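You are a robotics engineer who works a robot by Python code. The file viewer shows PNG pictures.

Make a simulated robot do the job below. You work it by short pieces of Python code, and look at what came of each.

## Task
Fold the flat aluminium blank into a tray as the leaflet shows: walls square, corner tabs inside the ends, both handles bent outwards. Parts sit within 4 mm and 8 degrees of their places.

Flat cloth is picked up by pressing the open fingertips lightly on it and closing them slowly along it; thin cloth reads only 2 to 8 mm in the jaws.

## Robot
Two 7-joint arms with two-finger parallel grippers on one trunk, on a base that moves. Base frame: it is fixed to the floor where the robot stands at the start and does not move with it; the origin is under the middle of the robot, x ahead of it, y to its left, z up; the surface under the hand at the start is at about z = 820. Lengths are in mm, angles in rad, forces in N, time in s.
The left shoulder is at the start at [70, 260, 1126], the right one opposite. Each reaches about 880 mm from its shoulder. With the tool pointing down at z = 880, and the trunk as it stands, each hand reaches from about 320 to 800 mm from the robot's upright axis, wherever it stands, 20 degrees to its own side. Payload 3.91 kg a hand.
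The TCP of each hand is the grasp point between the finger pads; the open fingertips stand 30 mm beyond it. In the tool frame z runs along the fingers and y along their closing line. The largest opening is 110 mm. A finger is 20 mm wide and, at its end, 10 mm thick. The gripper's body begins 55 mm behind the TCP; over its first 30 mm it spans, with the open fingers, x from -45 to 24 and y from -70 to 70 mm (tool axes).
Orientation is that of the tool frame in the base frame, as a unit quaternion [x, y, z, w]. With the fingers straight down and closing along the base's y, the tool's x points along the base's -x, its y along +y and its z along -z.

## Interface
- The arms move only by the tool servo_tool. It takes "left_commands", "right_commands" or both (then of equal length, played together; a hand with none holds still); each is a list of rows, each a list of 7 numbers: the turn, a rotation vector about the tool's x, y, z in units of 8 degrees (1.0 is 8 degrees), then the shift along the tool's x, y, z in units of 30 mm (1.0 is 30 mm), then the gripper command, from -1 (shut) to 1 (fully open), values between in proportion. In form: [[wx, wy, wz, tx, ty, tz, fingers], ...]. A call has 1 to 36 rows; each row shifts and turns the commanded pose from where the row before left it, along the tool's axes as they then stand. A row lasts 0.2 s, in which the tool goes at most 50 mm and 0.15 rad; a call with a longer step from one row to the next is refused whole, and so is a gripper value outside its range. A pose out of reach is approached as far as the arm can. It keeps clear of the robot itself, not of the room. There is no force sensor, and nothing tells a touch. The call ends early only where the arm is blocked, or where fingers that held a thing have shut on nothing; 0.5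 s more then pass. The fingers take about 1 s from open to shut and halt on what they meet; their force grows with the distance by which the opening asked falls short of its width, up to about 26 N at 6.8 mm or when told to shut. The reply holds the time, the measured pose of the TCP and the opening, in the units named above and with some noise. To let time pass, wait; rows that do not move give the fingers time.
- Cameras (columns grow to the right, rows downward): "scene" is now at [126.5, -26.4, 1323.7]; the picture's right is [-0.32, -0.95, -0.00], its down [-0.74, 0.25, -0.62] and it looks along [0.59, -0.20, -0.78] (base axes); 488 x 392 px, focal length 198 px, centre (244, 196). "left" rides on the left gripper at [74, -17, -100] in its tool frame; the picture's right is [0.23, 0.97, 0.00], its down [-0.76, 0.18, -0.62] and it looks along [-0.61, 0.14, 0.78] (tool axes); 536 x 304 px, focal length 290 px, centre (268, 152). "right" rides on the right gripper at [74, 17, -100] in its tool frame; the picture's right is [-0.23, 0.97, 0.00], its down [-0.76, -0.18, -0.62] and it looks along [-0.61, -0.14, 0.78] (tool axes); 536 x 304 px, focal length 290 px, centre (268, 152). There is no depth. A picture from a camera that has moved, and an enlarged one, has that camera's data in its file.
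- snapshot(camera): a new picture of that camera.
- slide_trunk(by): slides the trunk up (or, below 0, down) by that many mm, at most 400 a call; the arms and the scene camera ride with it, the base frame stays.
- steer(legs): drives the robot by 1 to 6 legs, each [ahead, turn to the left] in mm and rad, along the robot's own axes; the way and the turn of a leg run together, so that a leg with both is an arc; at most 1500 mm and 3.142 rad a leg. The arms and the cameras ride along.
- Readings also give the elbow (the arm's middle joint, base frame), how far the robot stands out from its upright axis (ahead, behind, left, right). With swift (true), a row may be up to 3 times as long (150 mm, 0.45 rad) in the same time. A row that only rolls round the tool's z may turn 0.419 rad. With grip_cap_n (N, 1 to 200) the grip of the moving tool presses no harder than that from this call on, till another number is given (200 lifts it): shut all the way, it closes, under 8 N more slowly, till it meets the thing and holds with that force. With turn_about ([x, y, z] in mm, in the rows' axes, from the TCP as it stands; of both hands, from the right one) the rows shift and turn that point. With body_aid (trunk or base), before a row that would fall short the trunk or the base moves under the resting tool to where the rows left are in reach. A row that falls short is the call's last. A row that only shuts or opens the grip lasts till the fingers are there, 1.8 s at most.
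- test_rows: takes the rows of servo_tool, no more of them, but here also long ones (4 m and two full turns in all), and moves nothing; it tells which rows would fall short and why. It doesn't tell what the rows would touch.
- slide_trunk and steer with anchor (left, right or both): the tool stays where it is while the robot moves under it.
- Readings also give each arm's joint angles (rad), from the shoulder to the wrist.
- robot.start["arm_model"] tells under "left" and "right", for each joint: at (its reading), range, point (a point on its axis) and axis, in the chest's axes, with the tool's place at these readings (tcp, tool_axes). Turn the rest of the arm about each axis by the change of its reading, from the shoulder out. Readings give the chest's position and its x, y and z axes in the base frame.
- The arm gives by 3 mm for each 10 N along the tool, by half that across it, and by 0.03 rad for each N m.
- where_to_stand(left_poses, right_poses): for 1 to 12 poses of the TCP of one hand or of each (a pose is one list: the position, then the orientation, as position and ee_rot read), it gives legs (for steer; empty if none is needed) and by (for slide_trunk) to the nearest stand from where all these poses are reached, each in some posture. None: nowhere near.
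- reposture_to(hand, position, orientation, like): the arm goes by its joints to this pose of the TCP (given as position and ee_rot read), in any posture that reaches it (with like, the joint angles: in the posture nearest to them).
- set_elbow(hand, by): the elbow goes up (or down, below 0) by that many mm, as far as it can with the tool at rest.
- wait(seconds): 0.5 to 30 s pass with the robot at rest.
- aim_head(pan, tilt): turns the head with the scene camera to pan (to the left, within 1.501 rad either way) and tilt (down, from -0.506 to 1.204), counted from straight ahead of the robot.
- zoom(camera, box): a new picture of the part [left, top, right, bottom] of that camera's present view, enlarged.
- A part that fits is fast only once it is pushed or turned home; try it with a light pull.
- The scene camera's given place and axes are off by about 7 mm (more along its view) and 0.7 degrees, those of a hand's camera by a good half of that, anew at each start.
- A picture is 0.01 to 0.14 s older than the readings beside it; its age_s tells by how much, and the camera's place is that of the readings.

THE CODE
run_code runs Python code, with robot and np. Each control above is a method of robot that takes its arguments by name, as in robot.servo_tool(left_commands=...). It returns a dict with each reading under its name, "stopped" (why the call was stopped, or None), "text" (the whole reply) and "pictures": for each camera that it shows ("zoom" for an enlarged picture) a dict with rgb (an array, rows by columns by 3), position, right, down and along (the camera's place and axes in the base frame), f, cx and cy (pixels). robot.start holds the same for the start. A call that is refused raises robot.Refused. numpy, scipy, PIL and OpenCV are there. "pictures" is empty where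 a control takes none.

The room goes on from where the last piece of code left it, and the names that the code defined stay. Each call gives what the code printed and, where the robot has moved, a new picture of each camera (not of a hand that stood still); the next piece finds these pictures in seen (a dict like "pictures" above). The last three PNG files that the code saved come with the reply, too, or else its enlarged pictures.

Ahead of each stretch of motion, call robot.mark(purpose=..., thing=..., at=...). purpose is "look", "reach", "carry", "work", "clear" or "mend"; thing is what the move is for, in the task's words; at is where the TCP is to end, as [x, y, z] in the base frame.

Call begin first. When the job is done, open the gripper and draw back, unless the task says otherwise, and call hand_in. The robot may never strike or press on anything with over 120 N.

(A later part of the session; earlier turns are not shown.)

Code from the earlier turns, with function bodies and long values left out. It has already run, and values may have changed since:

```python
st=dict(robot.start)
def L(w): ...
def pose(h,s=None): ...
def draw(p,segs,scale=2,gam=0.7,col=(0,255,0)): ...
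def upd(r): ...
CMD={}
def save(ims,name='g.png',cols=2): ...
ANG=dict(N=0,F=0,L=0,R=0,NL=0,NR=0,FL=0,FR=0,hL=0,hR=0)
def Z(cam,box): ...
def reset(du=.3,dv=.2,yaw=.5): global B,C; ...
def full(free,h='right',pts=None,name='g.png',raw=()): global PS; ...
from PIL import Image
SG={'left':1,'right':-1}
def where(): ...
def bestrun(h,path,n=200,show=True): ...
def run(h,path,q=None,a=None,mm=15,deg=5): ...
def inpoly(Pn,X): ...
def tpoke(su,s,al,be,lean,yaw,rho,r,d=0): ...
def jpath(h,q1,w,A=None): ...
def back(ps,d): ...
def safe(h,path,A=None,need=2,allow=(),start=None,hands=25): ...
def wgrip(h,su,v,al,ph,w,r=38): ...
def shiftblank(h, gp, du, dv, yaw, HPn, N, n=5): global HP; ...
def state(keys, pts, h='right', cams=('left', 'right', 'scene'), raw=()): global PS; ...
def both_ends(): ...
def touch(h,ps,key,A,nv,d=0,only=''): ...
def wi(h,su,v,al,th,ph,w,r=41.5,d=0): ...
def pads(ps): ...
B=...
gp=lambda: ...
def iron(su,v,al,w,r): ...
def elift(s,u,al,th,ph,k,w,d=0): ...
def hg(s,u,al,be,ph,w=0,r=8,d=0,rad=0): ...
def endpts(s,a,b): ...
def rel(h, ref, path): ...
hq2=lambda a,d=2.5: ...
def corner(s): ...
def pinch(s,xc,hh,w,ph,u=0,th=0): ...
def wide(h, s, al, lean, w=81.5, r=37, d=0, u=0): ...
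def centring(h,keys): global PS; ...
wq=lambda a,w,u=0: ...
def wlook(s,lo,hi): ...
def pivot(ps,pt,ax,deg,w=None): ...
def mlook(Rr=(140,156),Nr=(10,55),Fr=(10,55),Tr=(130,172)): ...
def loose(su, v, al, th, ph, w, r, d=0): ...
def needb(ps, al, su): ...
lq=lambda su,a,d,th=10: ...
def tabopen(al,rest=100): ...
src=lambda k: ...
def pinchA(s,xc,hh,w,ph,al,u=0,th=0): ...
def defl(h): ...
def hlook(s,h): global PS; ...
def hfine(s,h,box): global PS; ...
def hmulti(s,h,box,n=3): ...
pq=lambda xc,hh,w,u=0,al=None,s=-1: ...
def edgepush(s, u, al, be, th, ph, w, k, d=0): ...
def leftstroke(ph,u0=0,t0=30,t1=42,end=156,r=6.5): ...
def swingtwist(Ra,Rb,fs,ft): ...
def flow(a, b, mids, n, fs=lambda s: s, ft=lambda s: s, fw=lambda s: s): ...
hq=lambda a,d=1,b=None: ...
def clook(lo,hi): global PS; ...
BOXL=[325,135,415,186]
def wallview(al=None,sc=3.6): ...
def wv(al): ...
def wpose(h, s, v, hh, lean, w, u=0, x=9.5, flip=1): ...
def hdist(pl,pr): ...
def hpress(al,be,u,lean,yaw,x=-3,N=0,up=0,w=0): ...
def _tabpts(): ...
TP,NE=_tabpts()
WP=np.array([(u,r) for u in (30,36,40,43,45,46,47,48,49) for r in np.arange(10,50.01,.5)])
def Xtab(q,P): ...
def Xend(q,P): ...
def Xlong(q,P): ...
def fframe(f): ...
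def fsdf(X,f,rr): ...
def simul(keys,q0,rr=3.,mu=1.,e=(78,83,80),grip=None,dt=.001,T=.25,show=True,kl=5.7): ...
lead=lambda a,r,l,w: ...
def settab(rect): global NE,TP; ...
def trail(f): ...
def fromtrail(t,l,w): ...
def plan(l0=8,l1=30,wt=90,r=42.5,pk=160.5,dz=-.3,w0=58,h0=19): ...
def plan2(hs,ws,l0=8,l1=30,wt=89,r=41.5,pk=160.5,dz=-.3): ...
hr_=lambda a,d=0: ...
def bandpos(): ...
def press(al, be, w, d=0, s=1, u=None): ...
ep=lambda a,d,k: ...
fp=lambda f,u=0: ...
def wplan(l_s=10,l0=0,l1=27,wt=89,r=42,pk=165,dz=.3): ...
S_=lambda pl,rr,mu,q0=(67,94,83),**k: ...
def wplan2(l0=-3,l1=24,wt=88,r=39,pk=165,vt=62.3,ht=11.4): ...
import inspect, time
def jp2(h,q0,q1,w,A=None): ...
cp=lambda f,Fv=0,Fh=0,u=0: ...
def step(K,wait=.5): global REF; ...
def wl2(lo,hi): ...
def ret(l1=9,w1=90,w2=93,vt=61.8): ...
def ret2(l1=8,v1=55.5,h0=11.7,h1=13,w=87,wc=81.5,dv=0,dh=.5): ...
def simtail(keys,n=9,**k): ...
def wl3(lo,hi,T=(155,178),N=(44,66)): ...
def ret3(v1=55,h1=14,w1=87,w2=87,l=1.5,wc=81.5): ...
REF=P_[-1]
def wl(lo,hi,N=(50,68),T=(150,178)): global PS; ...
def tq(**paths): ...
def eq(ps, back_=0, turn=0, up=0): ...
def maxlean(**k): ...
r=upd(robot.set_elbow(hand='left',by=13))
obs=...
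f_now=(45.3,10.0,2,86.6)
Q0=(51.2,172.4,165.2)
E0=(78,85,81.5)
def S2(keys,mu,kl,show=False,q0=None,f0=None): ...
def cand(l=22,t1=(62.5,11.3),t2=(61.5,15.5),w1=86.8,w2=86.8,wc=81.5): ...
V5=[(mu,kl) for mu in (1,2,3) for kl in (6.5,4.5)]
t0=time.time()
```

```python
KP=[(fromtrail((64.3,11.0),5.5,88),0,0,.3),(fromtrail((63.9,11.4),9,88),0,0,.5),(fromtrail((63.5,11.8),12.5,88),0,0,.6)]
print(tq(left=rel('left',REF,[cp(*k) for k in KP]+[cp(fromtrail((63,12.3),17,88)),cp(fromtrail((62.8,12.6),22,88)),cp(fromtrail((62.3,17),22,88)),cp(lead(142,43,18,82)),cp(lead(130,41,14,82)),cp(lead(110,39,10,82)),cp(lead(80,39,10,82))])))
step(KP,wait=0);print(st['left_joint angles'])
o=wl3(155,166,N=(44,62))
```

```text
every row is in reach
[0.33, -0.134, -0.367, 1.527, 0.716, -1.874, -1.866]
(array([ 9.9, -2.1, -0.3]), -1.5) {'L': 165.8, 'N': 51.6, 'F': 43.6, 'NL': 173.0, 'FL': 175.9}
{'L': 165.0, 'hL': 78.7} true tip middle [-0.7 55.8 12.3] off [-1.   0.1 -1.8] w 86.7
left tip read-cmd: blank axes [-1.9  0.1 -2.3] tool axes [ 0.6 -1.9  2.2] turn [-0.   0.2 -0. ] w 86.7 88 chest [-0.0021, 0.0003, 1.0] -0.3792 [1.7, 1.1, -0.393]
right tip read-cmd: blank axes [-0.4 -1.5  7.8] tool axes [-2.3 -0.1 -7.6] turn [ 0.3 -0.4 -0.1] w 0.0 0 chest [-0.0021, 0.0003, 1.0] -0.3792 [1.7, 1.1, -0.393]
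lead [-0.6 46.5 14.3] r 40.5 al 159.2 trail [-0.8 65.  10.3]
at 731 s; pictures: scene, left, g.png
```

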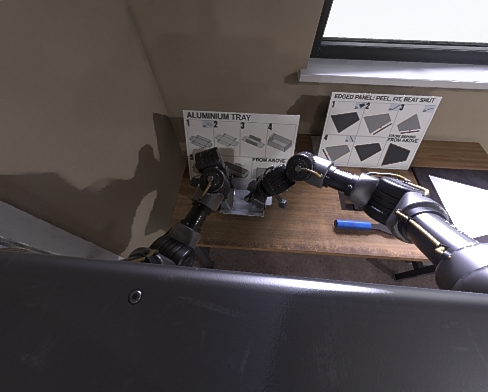

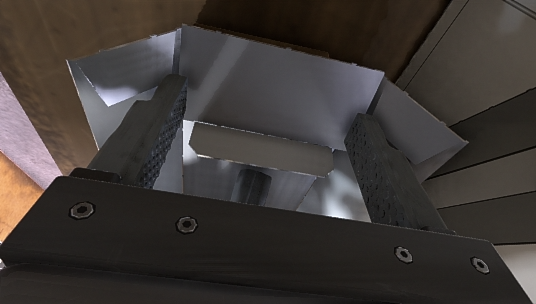

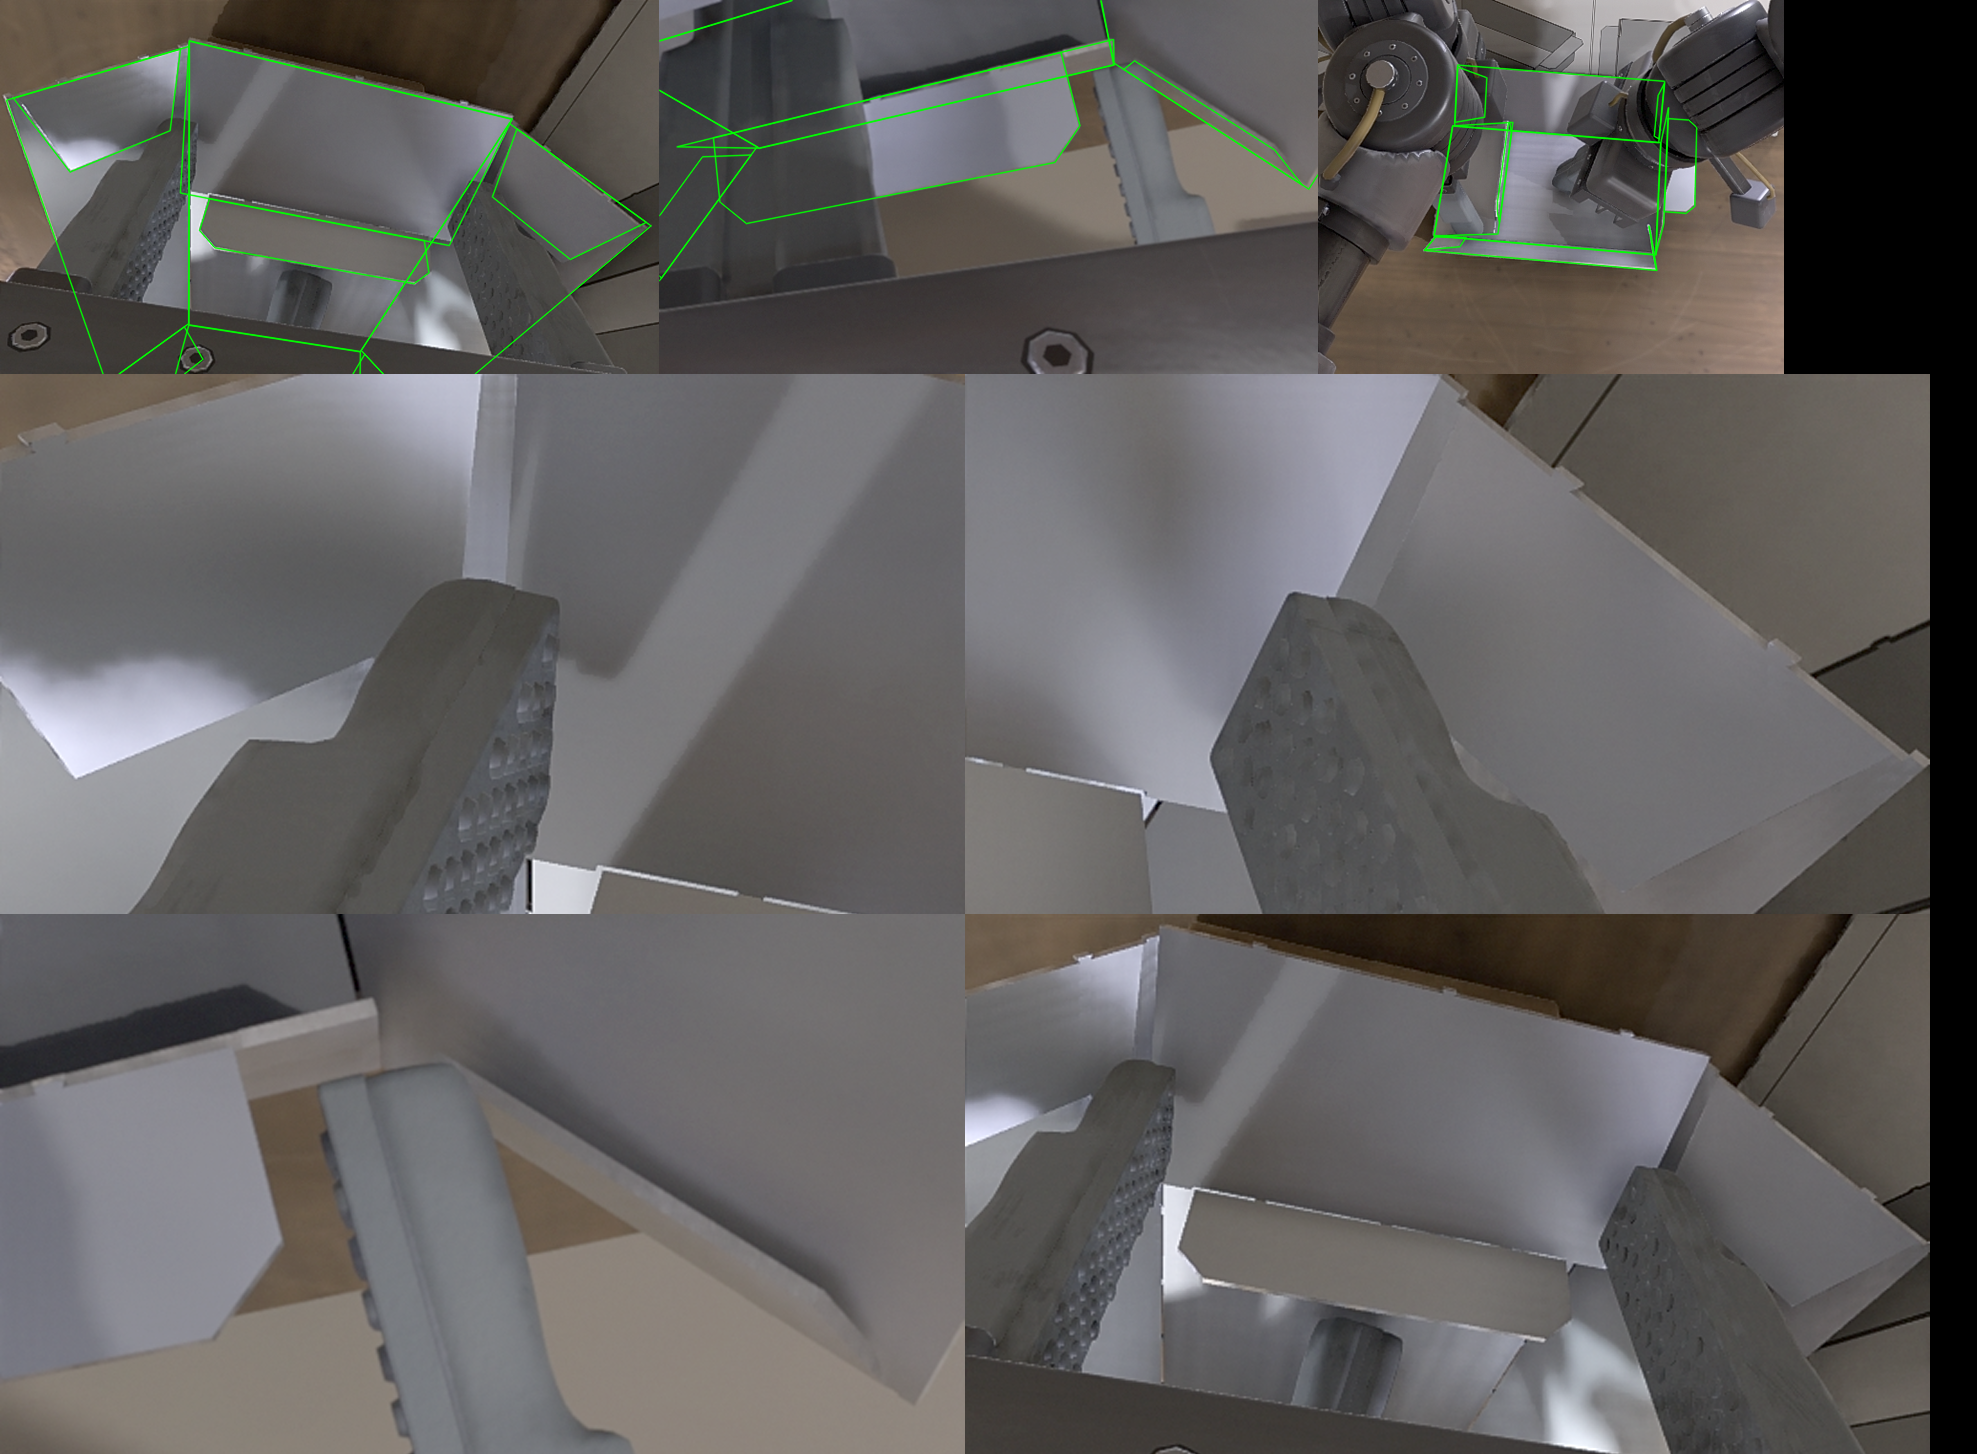

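```python
ANG.update(F=51,FL=172.5,NL=172.5);reset(9.8,-.9,-1.1)
z3=Z('right',[BOXL[0]+40,BOXL[1]-8,BOXL[2]+40,BOXL[3]+10]);z=Z('left',[160,15,215,46]);z2=Z('left',[355,60,410,91]);z4=Z('right',[BOXL[0]-110,BOXL[1]-30,BOXL[2]+60,BOXL[3]+70])
z5=Z('left',[150,100,240,151]);z6=Z('left',[300,125,390,176])
save([np.hstack([draw(z,[],1.8,gam=.6)[:540],draw(z2,[],1.8,gam=.6)[:540]]),np.hstack([draw(z3,[],1.8,gam=.6)[:540],draw(z4,[],1.8,gam=.6)[:540]]),np.hstack([draw(z5,[],1.8,gam=.6)[:540],draw(z6,[],1.8,gam=.6)[:540]])],'g.png',1)
```

```text
at 731 s; pictures: g.png
```

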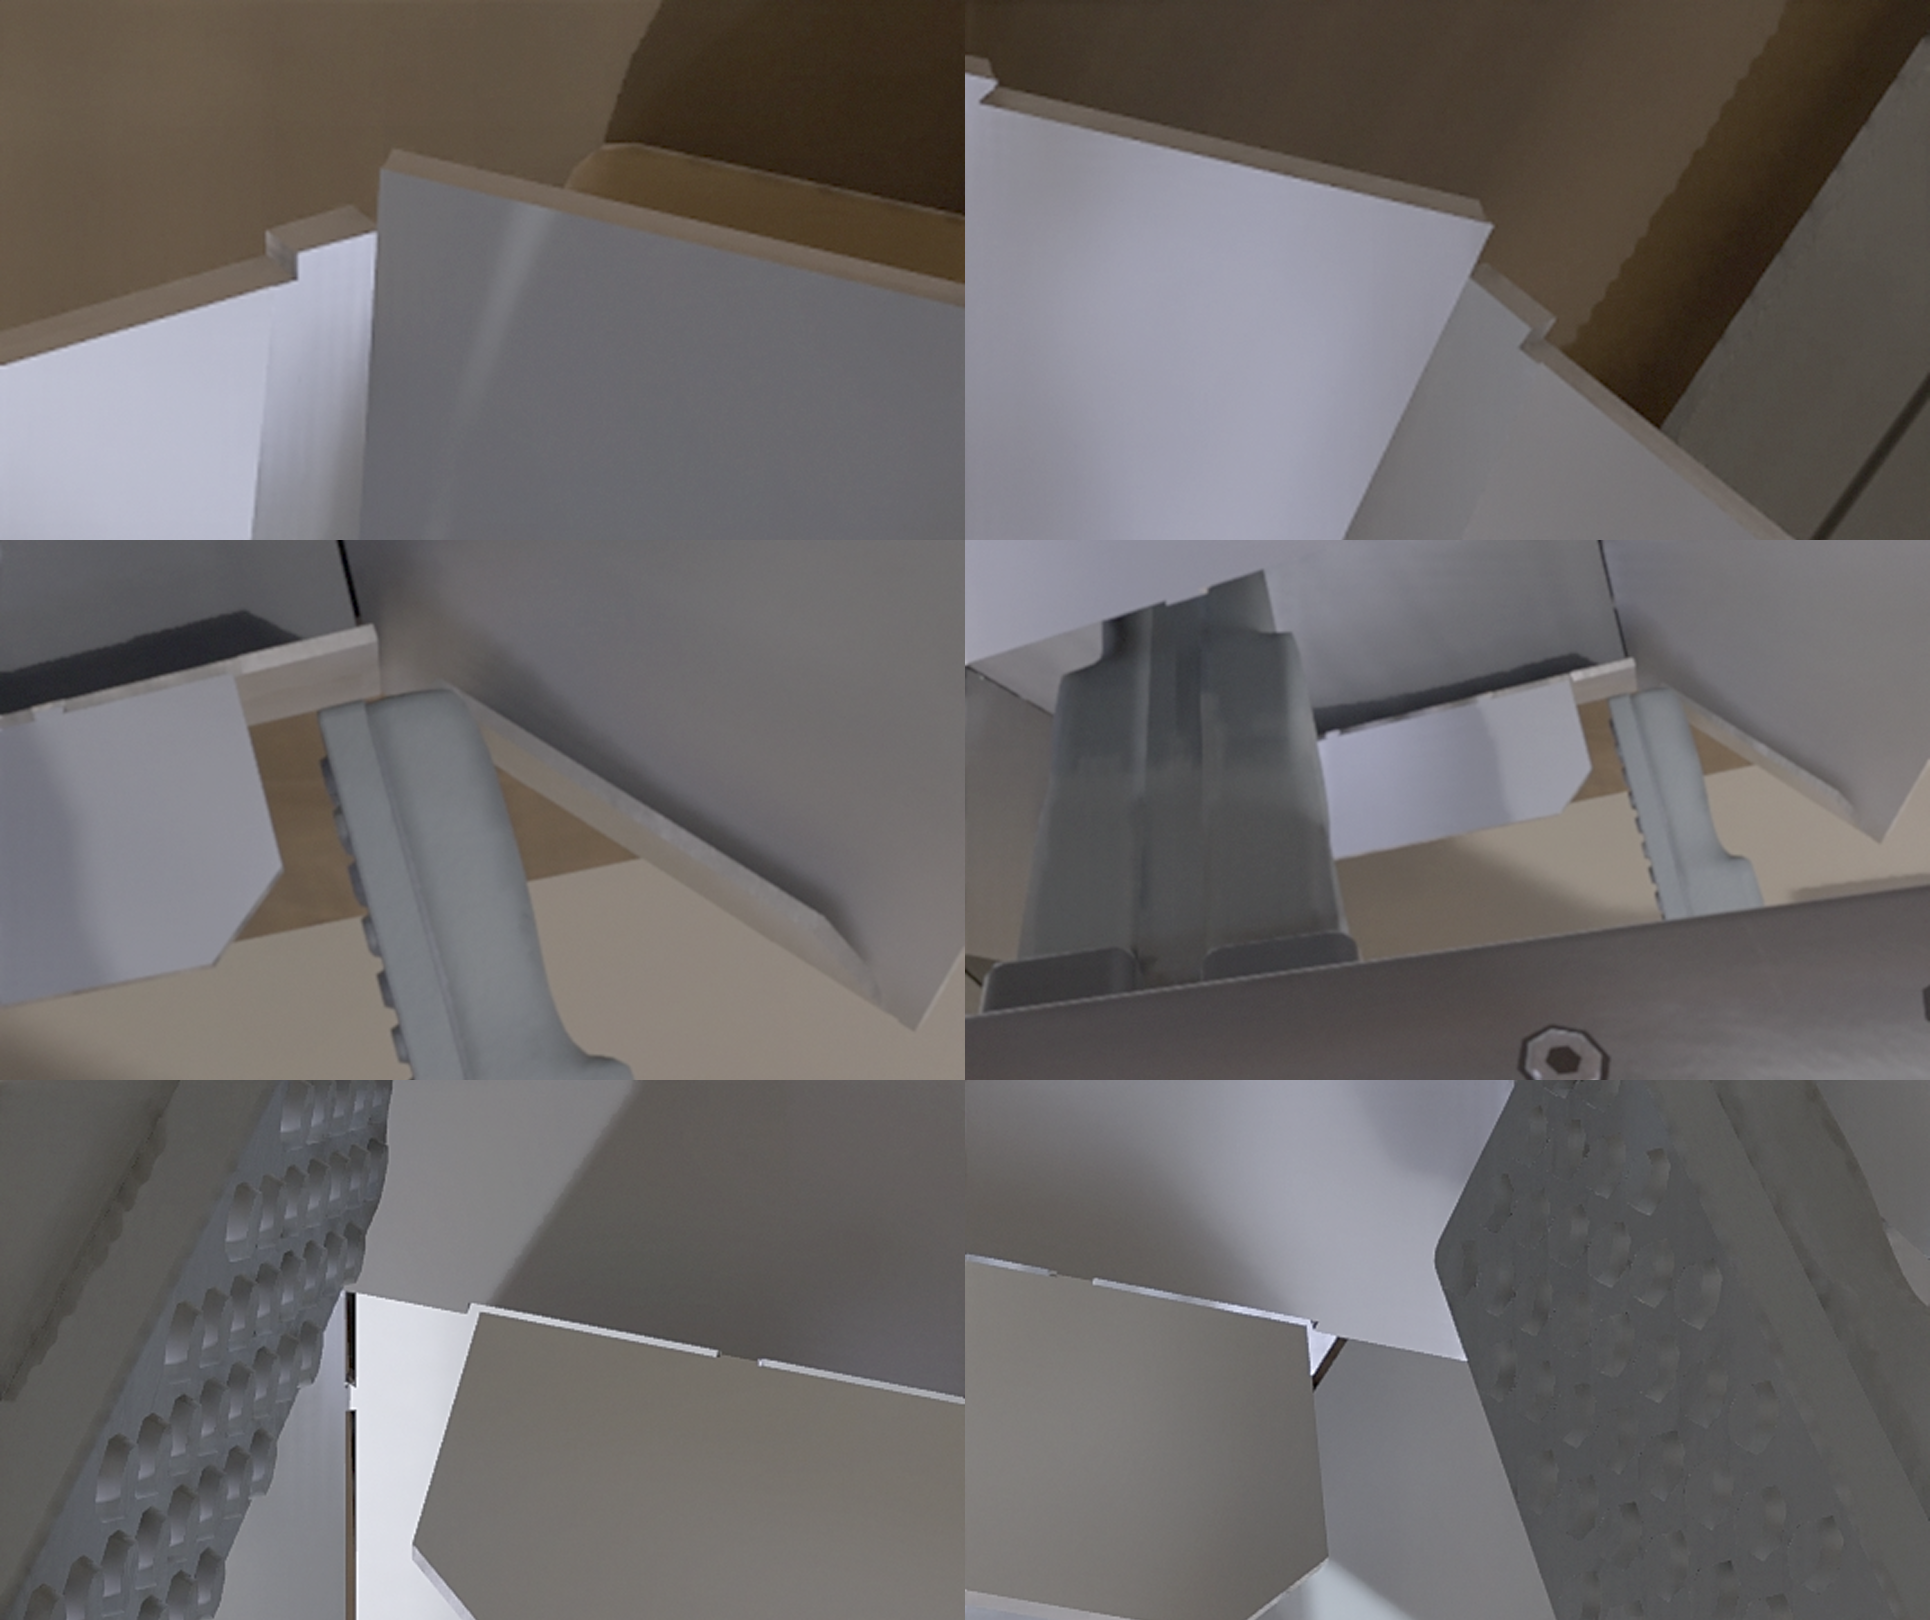

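```python
BX3=[BOXL[0]+40,BOXL[1]-8,BOXL[2]+40,BOXL[3]+10]
za=Z('right',BX3);upd(robot.wait(seconds=3));zb=Z('right',BX3)
save([np.hstack([draw(za,[],1.8,gam=.6)[:540],draw(zb,[],1.8,gam=.6)[:540]])],'g.png',1);defl('left')
```

```text
left tip read-cmd: blank axes [-1.8  0.2 -2.2] tool axes [ 0.7 -1.8  2.1] turn [-0.1  0.3 -0. ] w 86.7 88 chest [-0.0022, 0.0002, 1.0] -0.3792 [1.7, 1.1, -0.393]
at 734 s; pictures: scene, g.png
```

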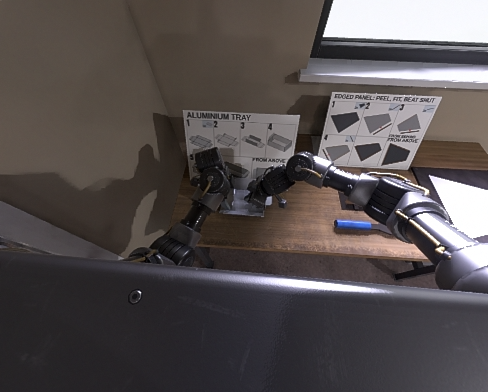

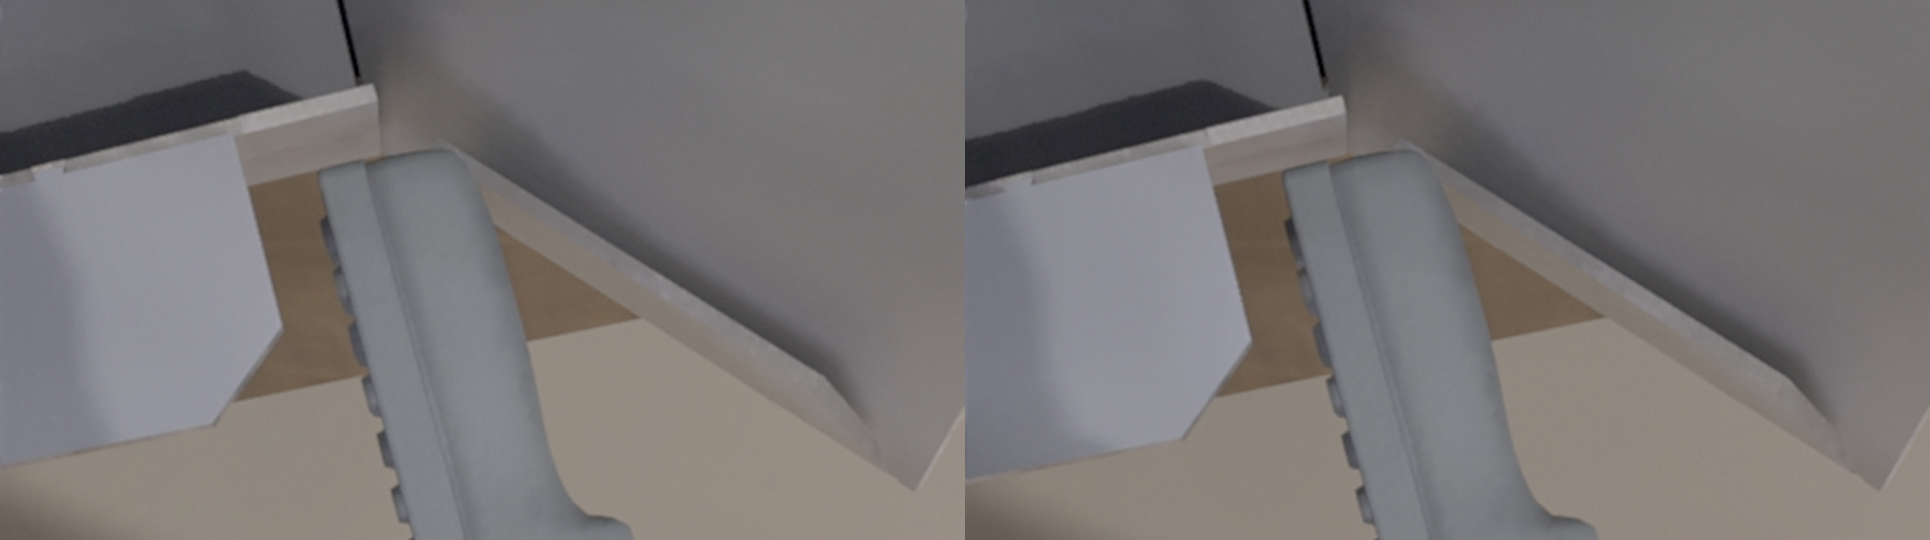

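```python
KP=[(fromtrail((63.2,11.6),15.7,88),0,0,.4),(fromtrail((62.9,11.5),18.9,88),0,0,.3),(fromtrail((62.6,11.5),22,88),0,0,.2)]
step(KP,wait=0);print(st['left_joint angles']);zs=[Z('right',BX3)]
for i in range(3): upd(robot.wait(seconds=3));zs.append(Z('right',BX3))
g_=lambda z:draw(z,[],1.8,gam=.6)[:540]
save([np.hstack([g_(z) for z in zs[:2]]),np.hstack([g_(z) for z in zs[2:]])],'g.png',1);defl('left')
```

```text
[0.368, -0.155, -0.305, 1.457, 1.152, -1.939, -2.337]
left tip read-cmd: blank axes [-3.   0.9 -0.9] tool axes [ 1.2 -3.   0.5] turn [ 0.   0.  -0.3] w 86.8 88 chest [-0.0021, 0.0003, 1.0] -0.3791 [1.7, 1.1, -0.393]
at 744 s; pictures: scene, left, g.png
```

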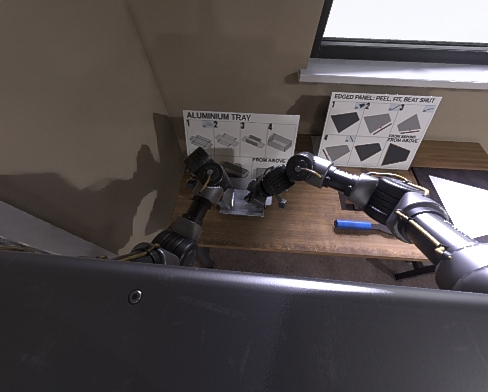

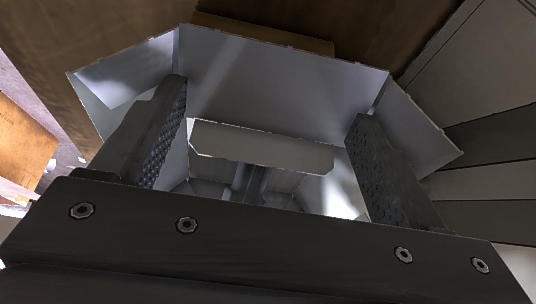

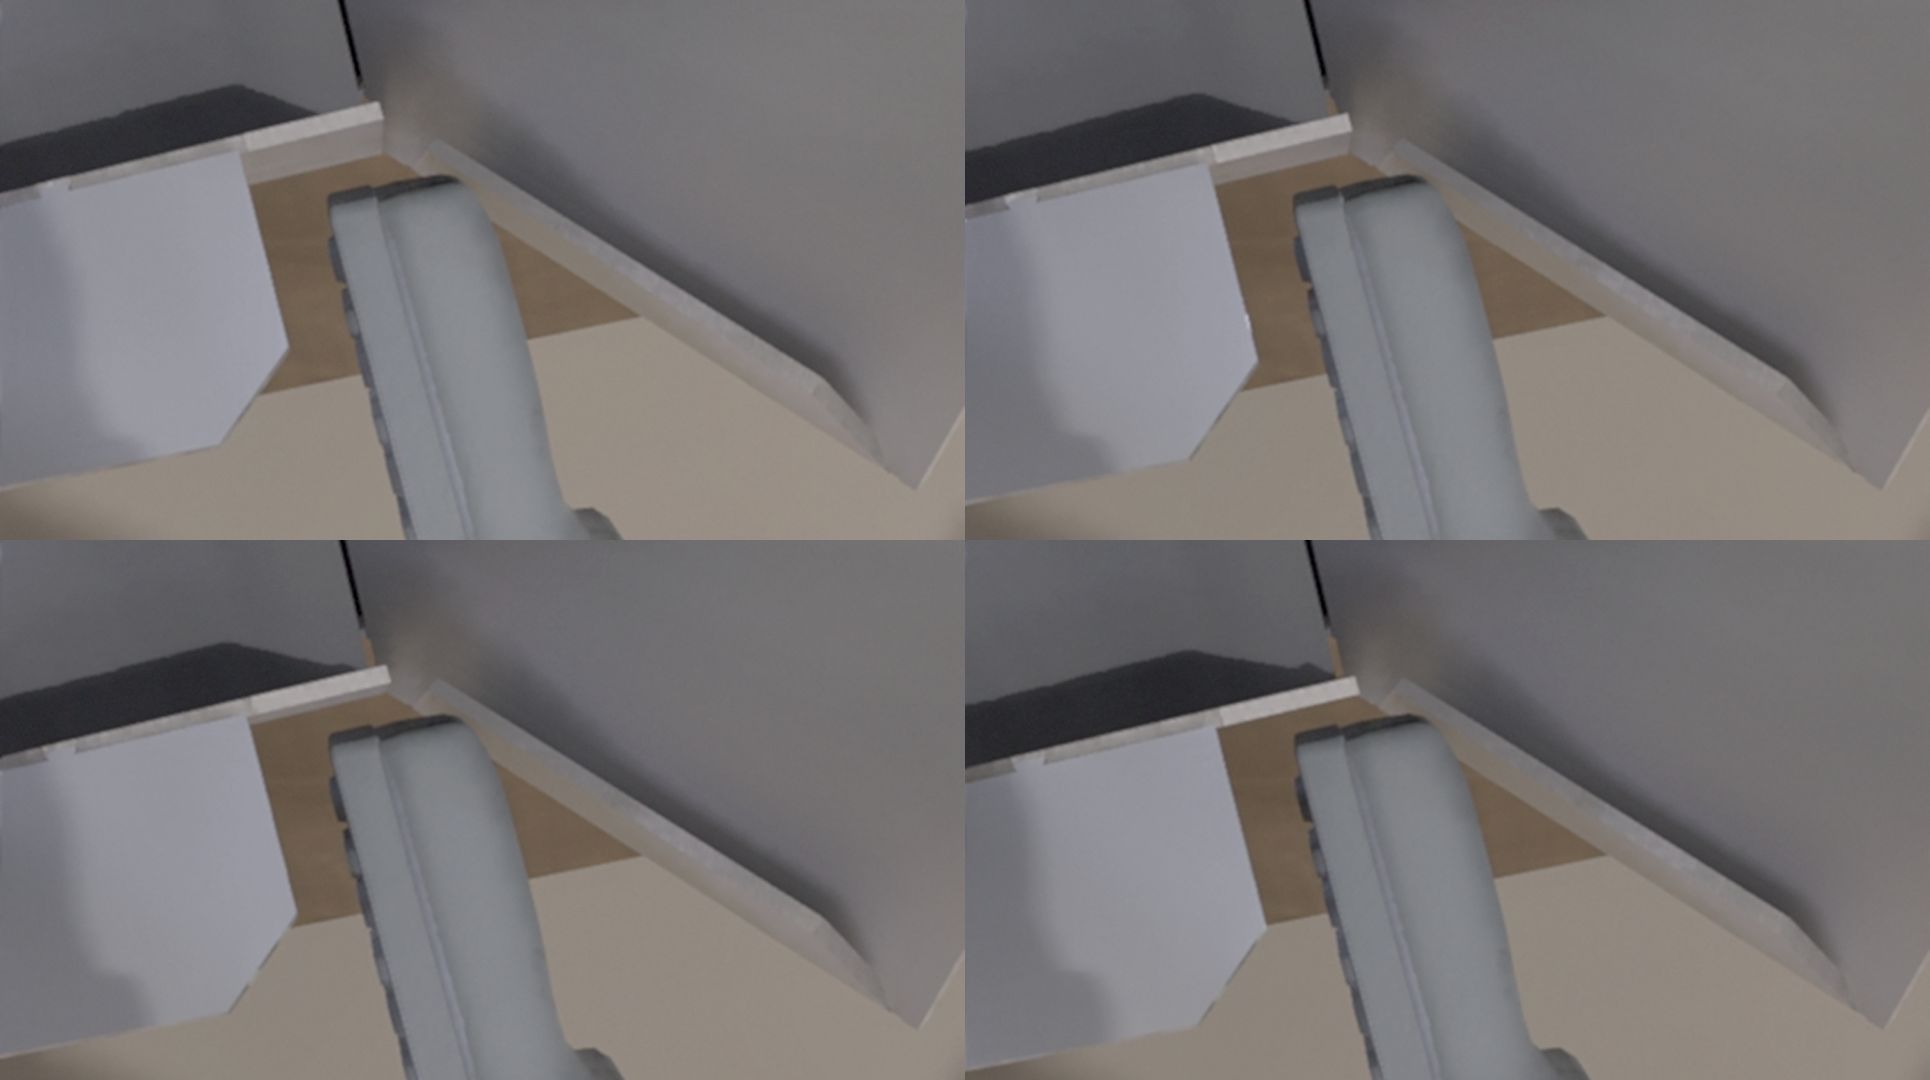

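```python
upd(robot.wait(seconds=22))
o=wl3(150,162,N=(47,56))
```

```text
(array([10. ,  1.7, -0.3]), -0.6) {'L': 158.6, 'N': 51.3, 'F': 50.2, 'NL': 169.9, 'FL': 176.4}
{'L': 155.6, 'hL': 70.3} true tip middle [-2.8 52.  15.2] off [-3.4  1.1 -0.2] w 86.7
left tip read-cmd: blank axes [-3.1  1.  -0.6] tool axes [ 1.2 -3.1  0.2] turn [-0.2  0.1 -0.2] w 86.7 88 chest [-0.0019, 0.0006, 1.0] -0.3791 [1.7, 1.1, -0.393]
right tip read-cmd: blank axes [0.8 0.1 7.8] tool axes [-4.  -0.8 -6.7] turn [ 0.3 -0.5 -0. ] w 0.0 0 chest [-0.0019, 0.0006, 1.0] -0.3791 [1.7, 1.1, -0.393]
lead [-2.8 43.1 18.7] r 45.3 al 155.6 trail [-2.7 60.8 11.6]
at 766 s; pictures: scene, g.png
```

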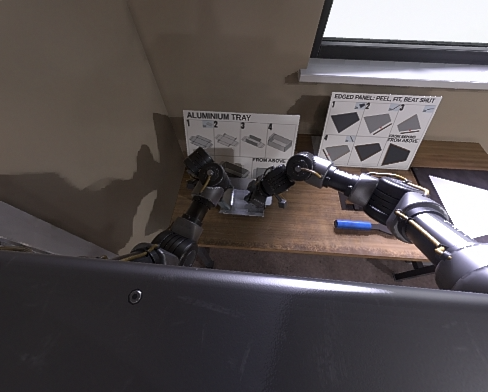

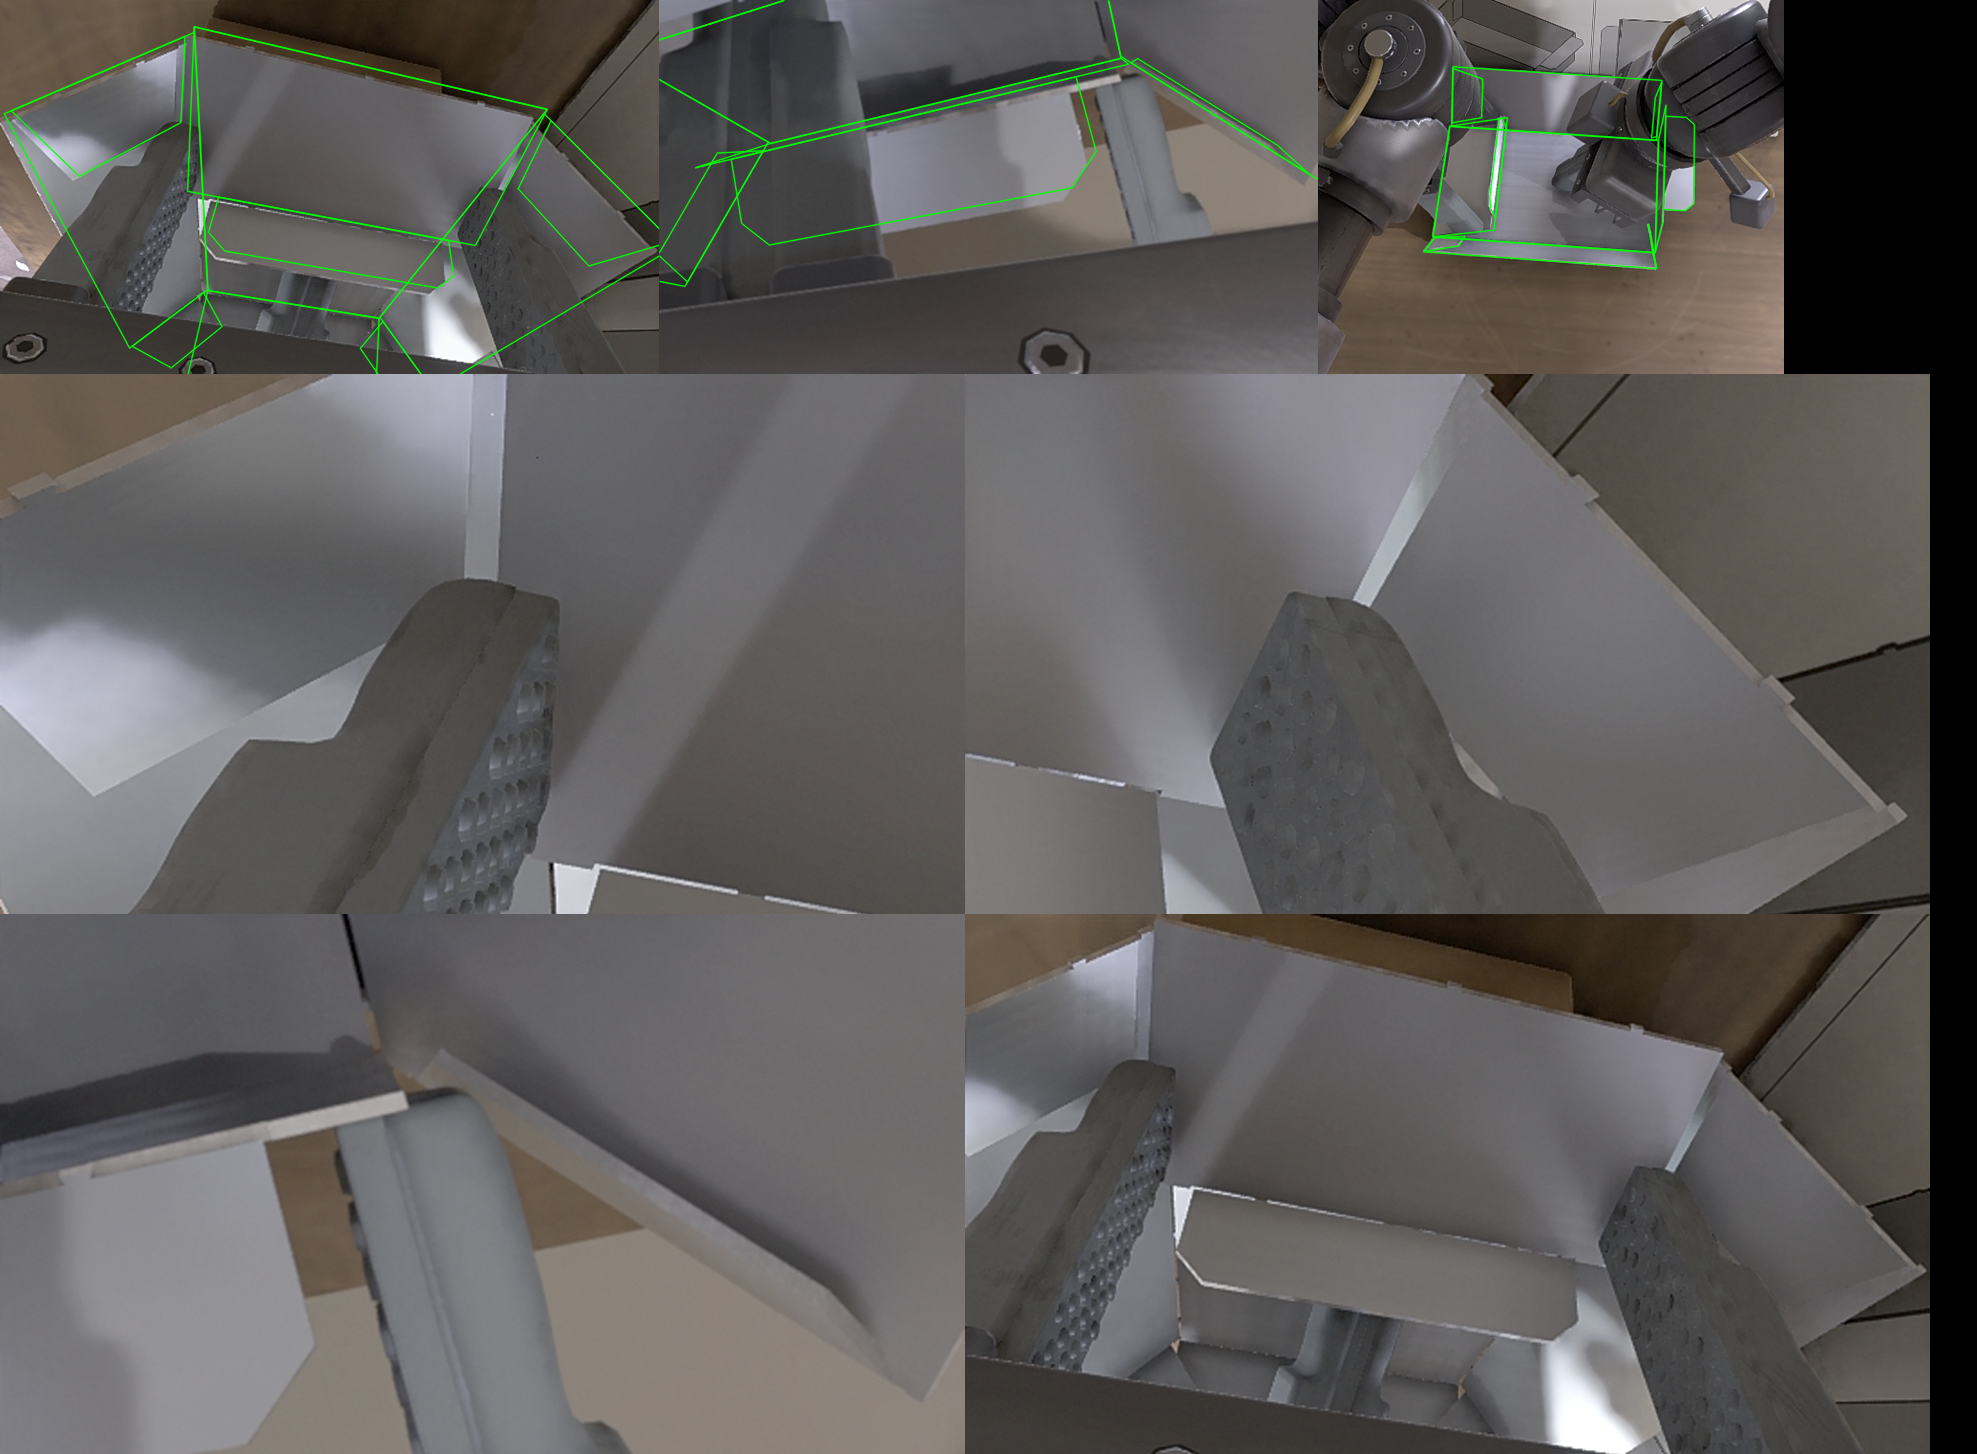

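```python
reset(9.5,-.8,-1.1);ANG.update(F=51,N=51,FL=172.5,NL=172.5,L=158,hL=76)
o=full(('L','N','F','NL','hL'),'left',list(endpts(1,140,76)));print(where(),{k:round(v,1) for k,v in ANG.items()});im0=np.array(Image.open('g.png'))
o2,ims=centring('left',('L','hL'));save([im0,np.hstack(ims)],'g.png',1)
def tips(o2):
    t,R=pose('left');tp=CMD['left'][0]+30*CMD['left'][1][:,2]+B@o2
    ld=L(tp+R@[-9.5*SG['left'],0,0]);tr=L(tp-R@[-9.5*SG['left'],0,0]);print('lead',ld.round(1),'wall if touching',(180-np.degrees(np.arctan2(ld[2]-1.3,84.1-ld[1]))).round(1),'trail',tr.round(1))
tips(o2)
```

```text
fit n=162 rms 0.69 shift [ 0.16  0.02  0.05  0.   -0.    0.01] {'L': '157.1+-0.3', 'N': '51.0+-0.4', 'F': '51.2+-1.6', 'NL': '171.7+-0.6', 'hL': '73.6+-0.9'}
   left 56 [ 1.38 -0.05 -0.01  0.04  0.09 -0.01]
   right 27 [ 0.81 -0.7  -0.74  0.08  0.07 -0.01]
   scene 79 [-0.02  0.06  0.06 -0.08  0.03  0.04]
   from start [10.09  0.69 -0.25] -0.49
left true tip - commanded [[-1.56  1.48 -0.85]]
(array([10.1,  0.7, -0.3]), -0.5) {'N': 51.0, 'F': 51.2, 'L': 157.1, 'R': 88.9, 'NL': 171.7, 'NR': 104.1, 'FL': 172.5, 'FR': 103.0, 'hL': 73.6, 'hR': 87.8}
{'L': 158.0, 'hL': 65.0} true tip middle [-2.7 53.3 15.7] off [-3.4  1.5  0.3] w 86.7
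lead [-2.8 44.5 19.2] wall if touching 155.7 trail [-2.7 62.2 12.1]
at 766 s; pictures: g.png
```

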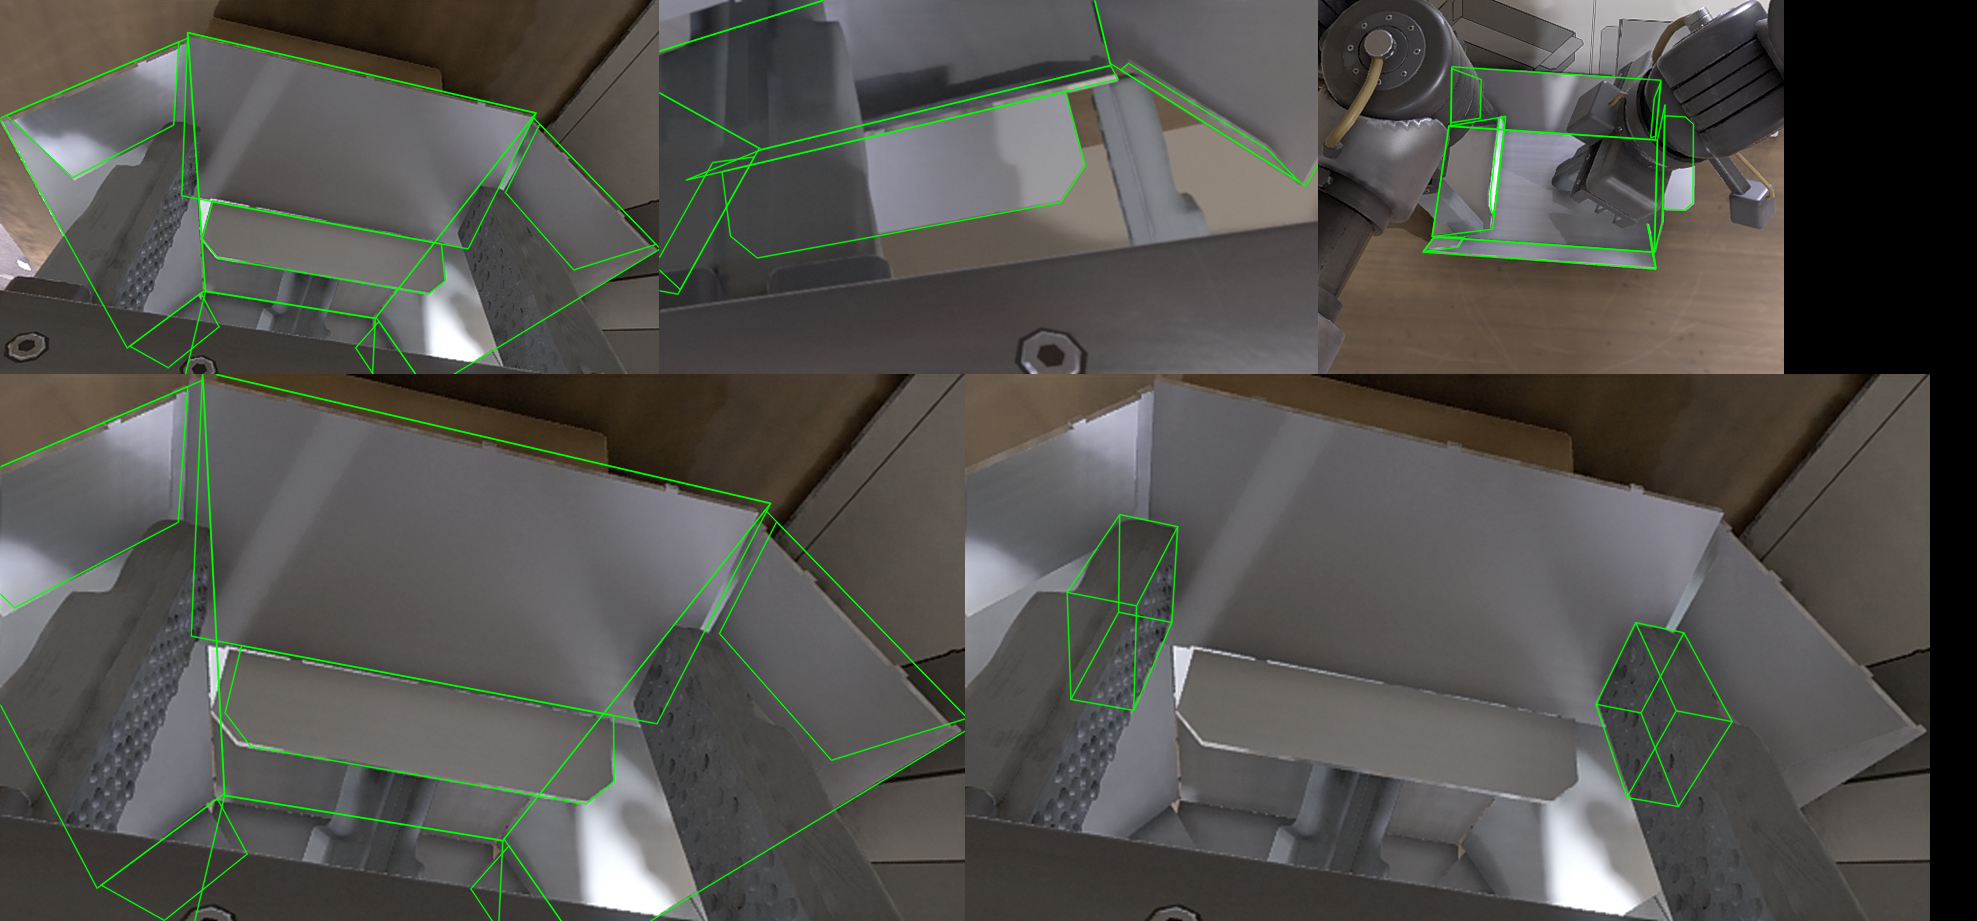

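```python
zs=[Z('right',BX3)]
step([(fromtrail((63.3,13),22,88),0,0,.1),(fromtrail((64,14.5),22,88),0,0,0)],wait=0);zs.append(Z('right',BX3));print(st['left_joint angles'])
def quad(zs):
    zs=zs+[Z('left',[120,20,230,82]),Z('left',[320,65,430,127])];save([np.hstack([g_(z) for z in zs[i:i+2]]) for i in range(0,len(zs),2)],'g.png',1);defl('left')
quad(zs)
```

```text
[0.349, -0.152, -0.304, 1.499, 1.105, -1.934, -2.281]
left tip read-cmd: blank axes [-2.6 -0.4 -0.9] tool axes [-0.  -2.6  1. ] turn [-0.4  0.2 -0.2] w 86.7 88 chest [-0.0019, 0.0001, 1.0] -0.3791 [1.7, 1.1, -0.393]
at 768 s; pictures: scene, left, g.png
```

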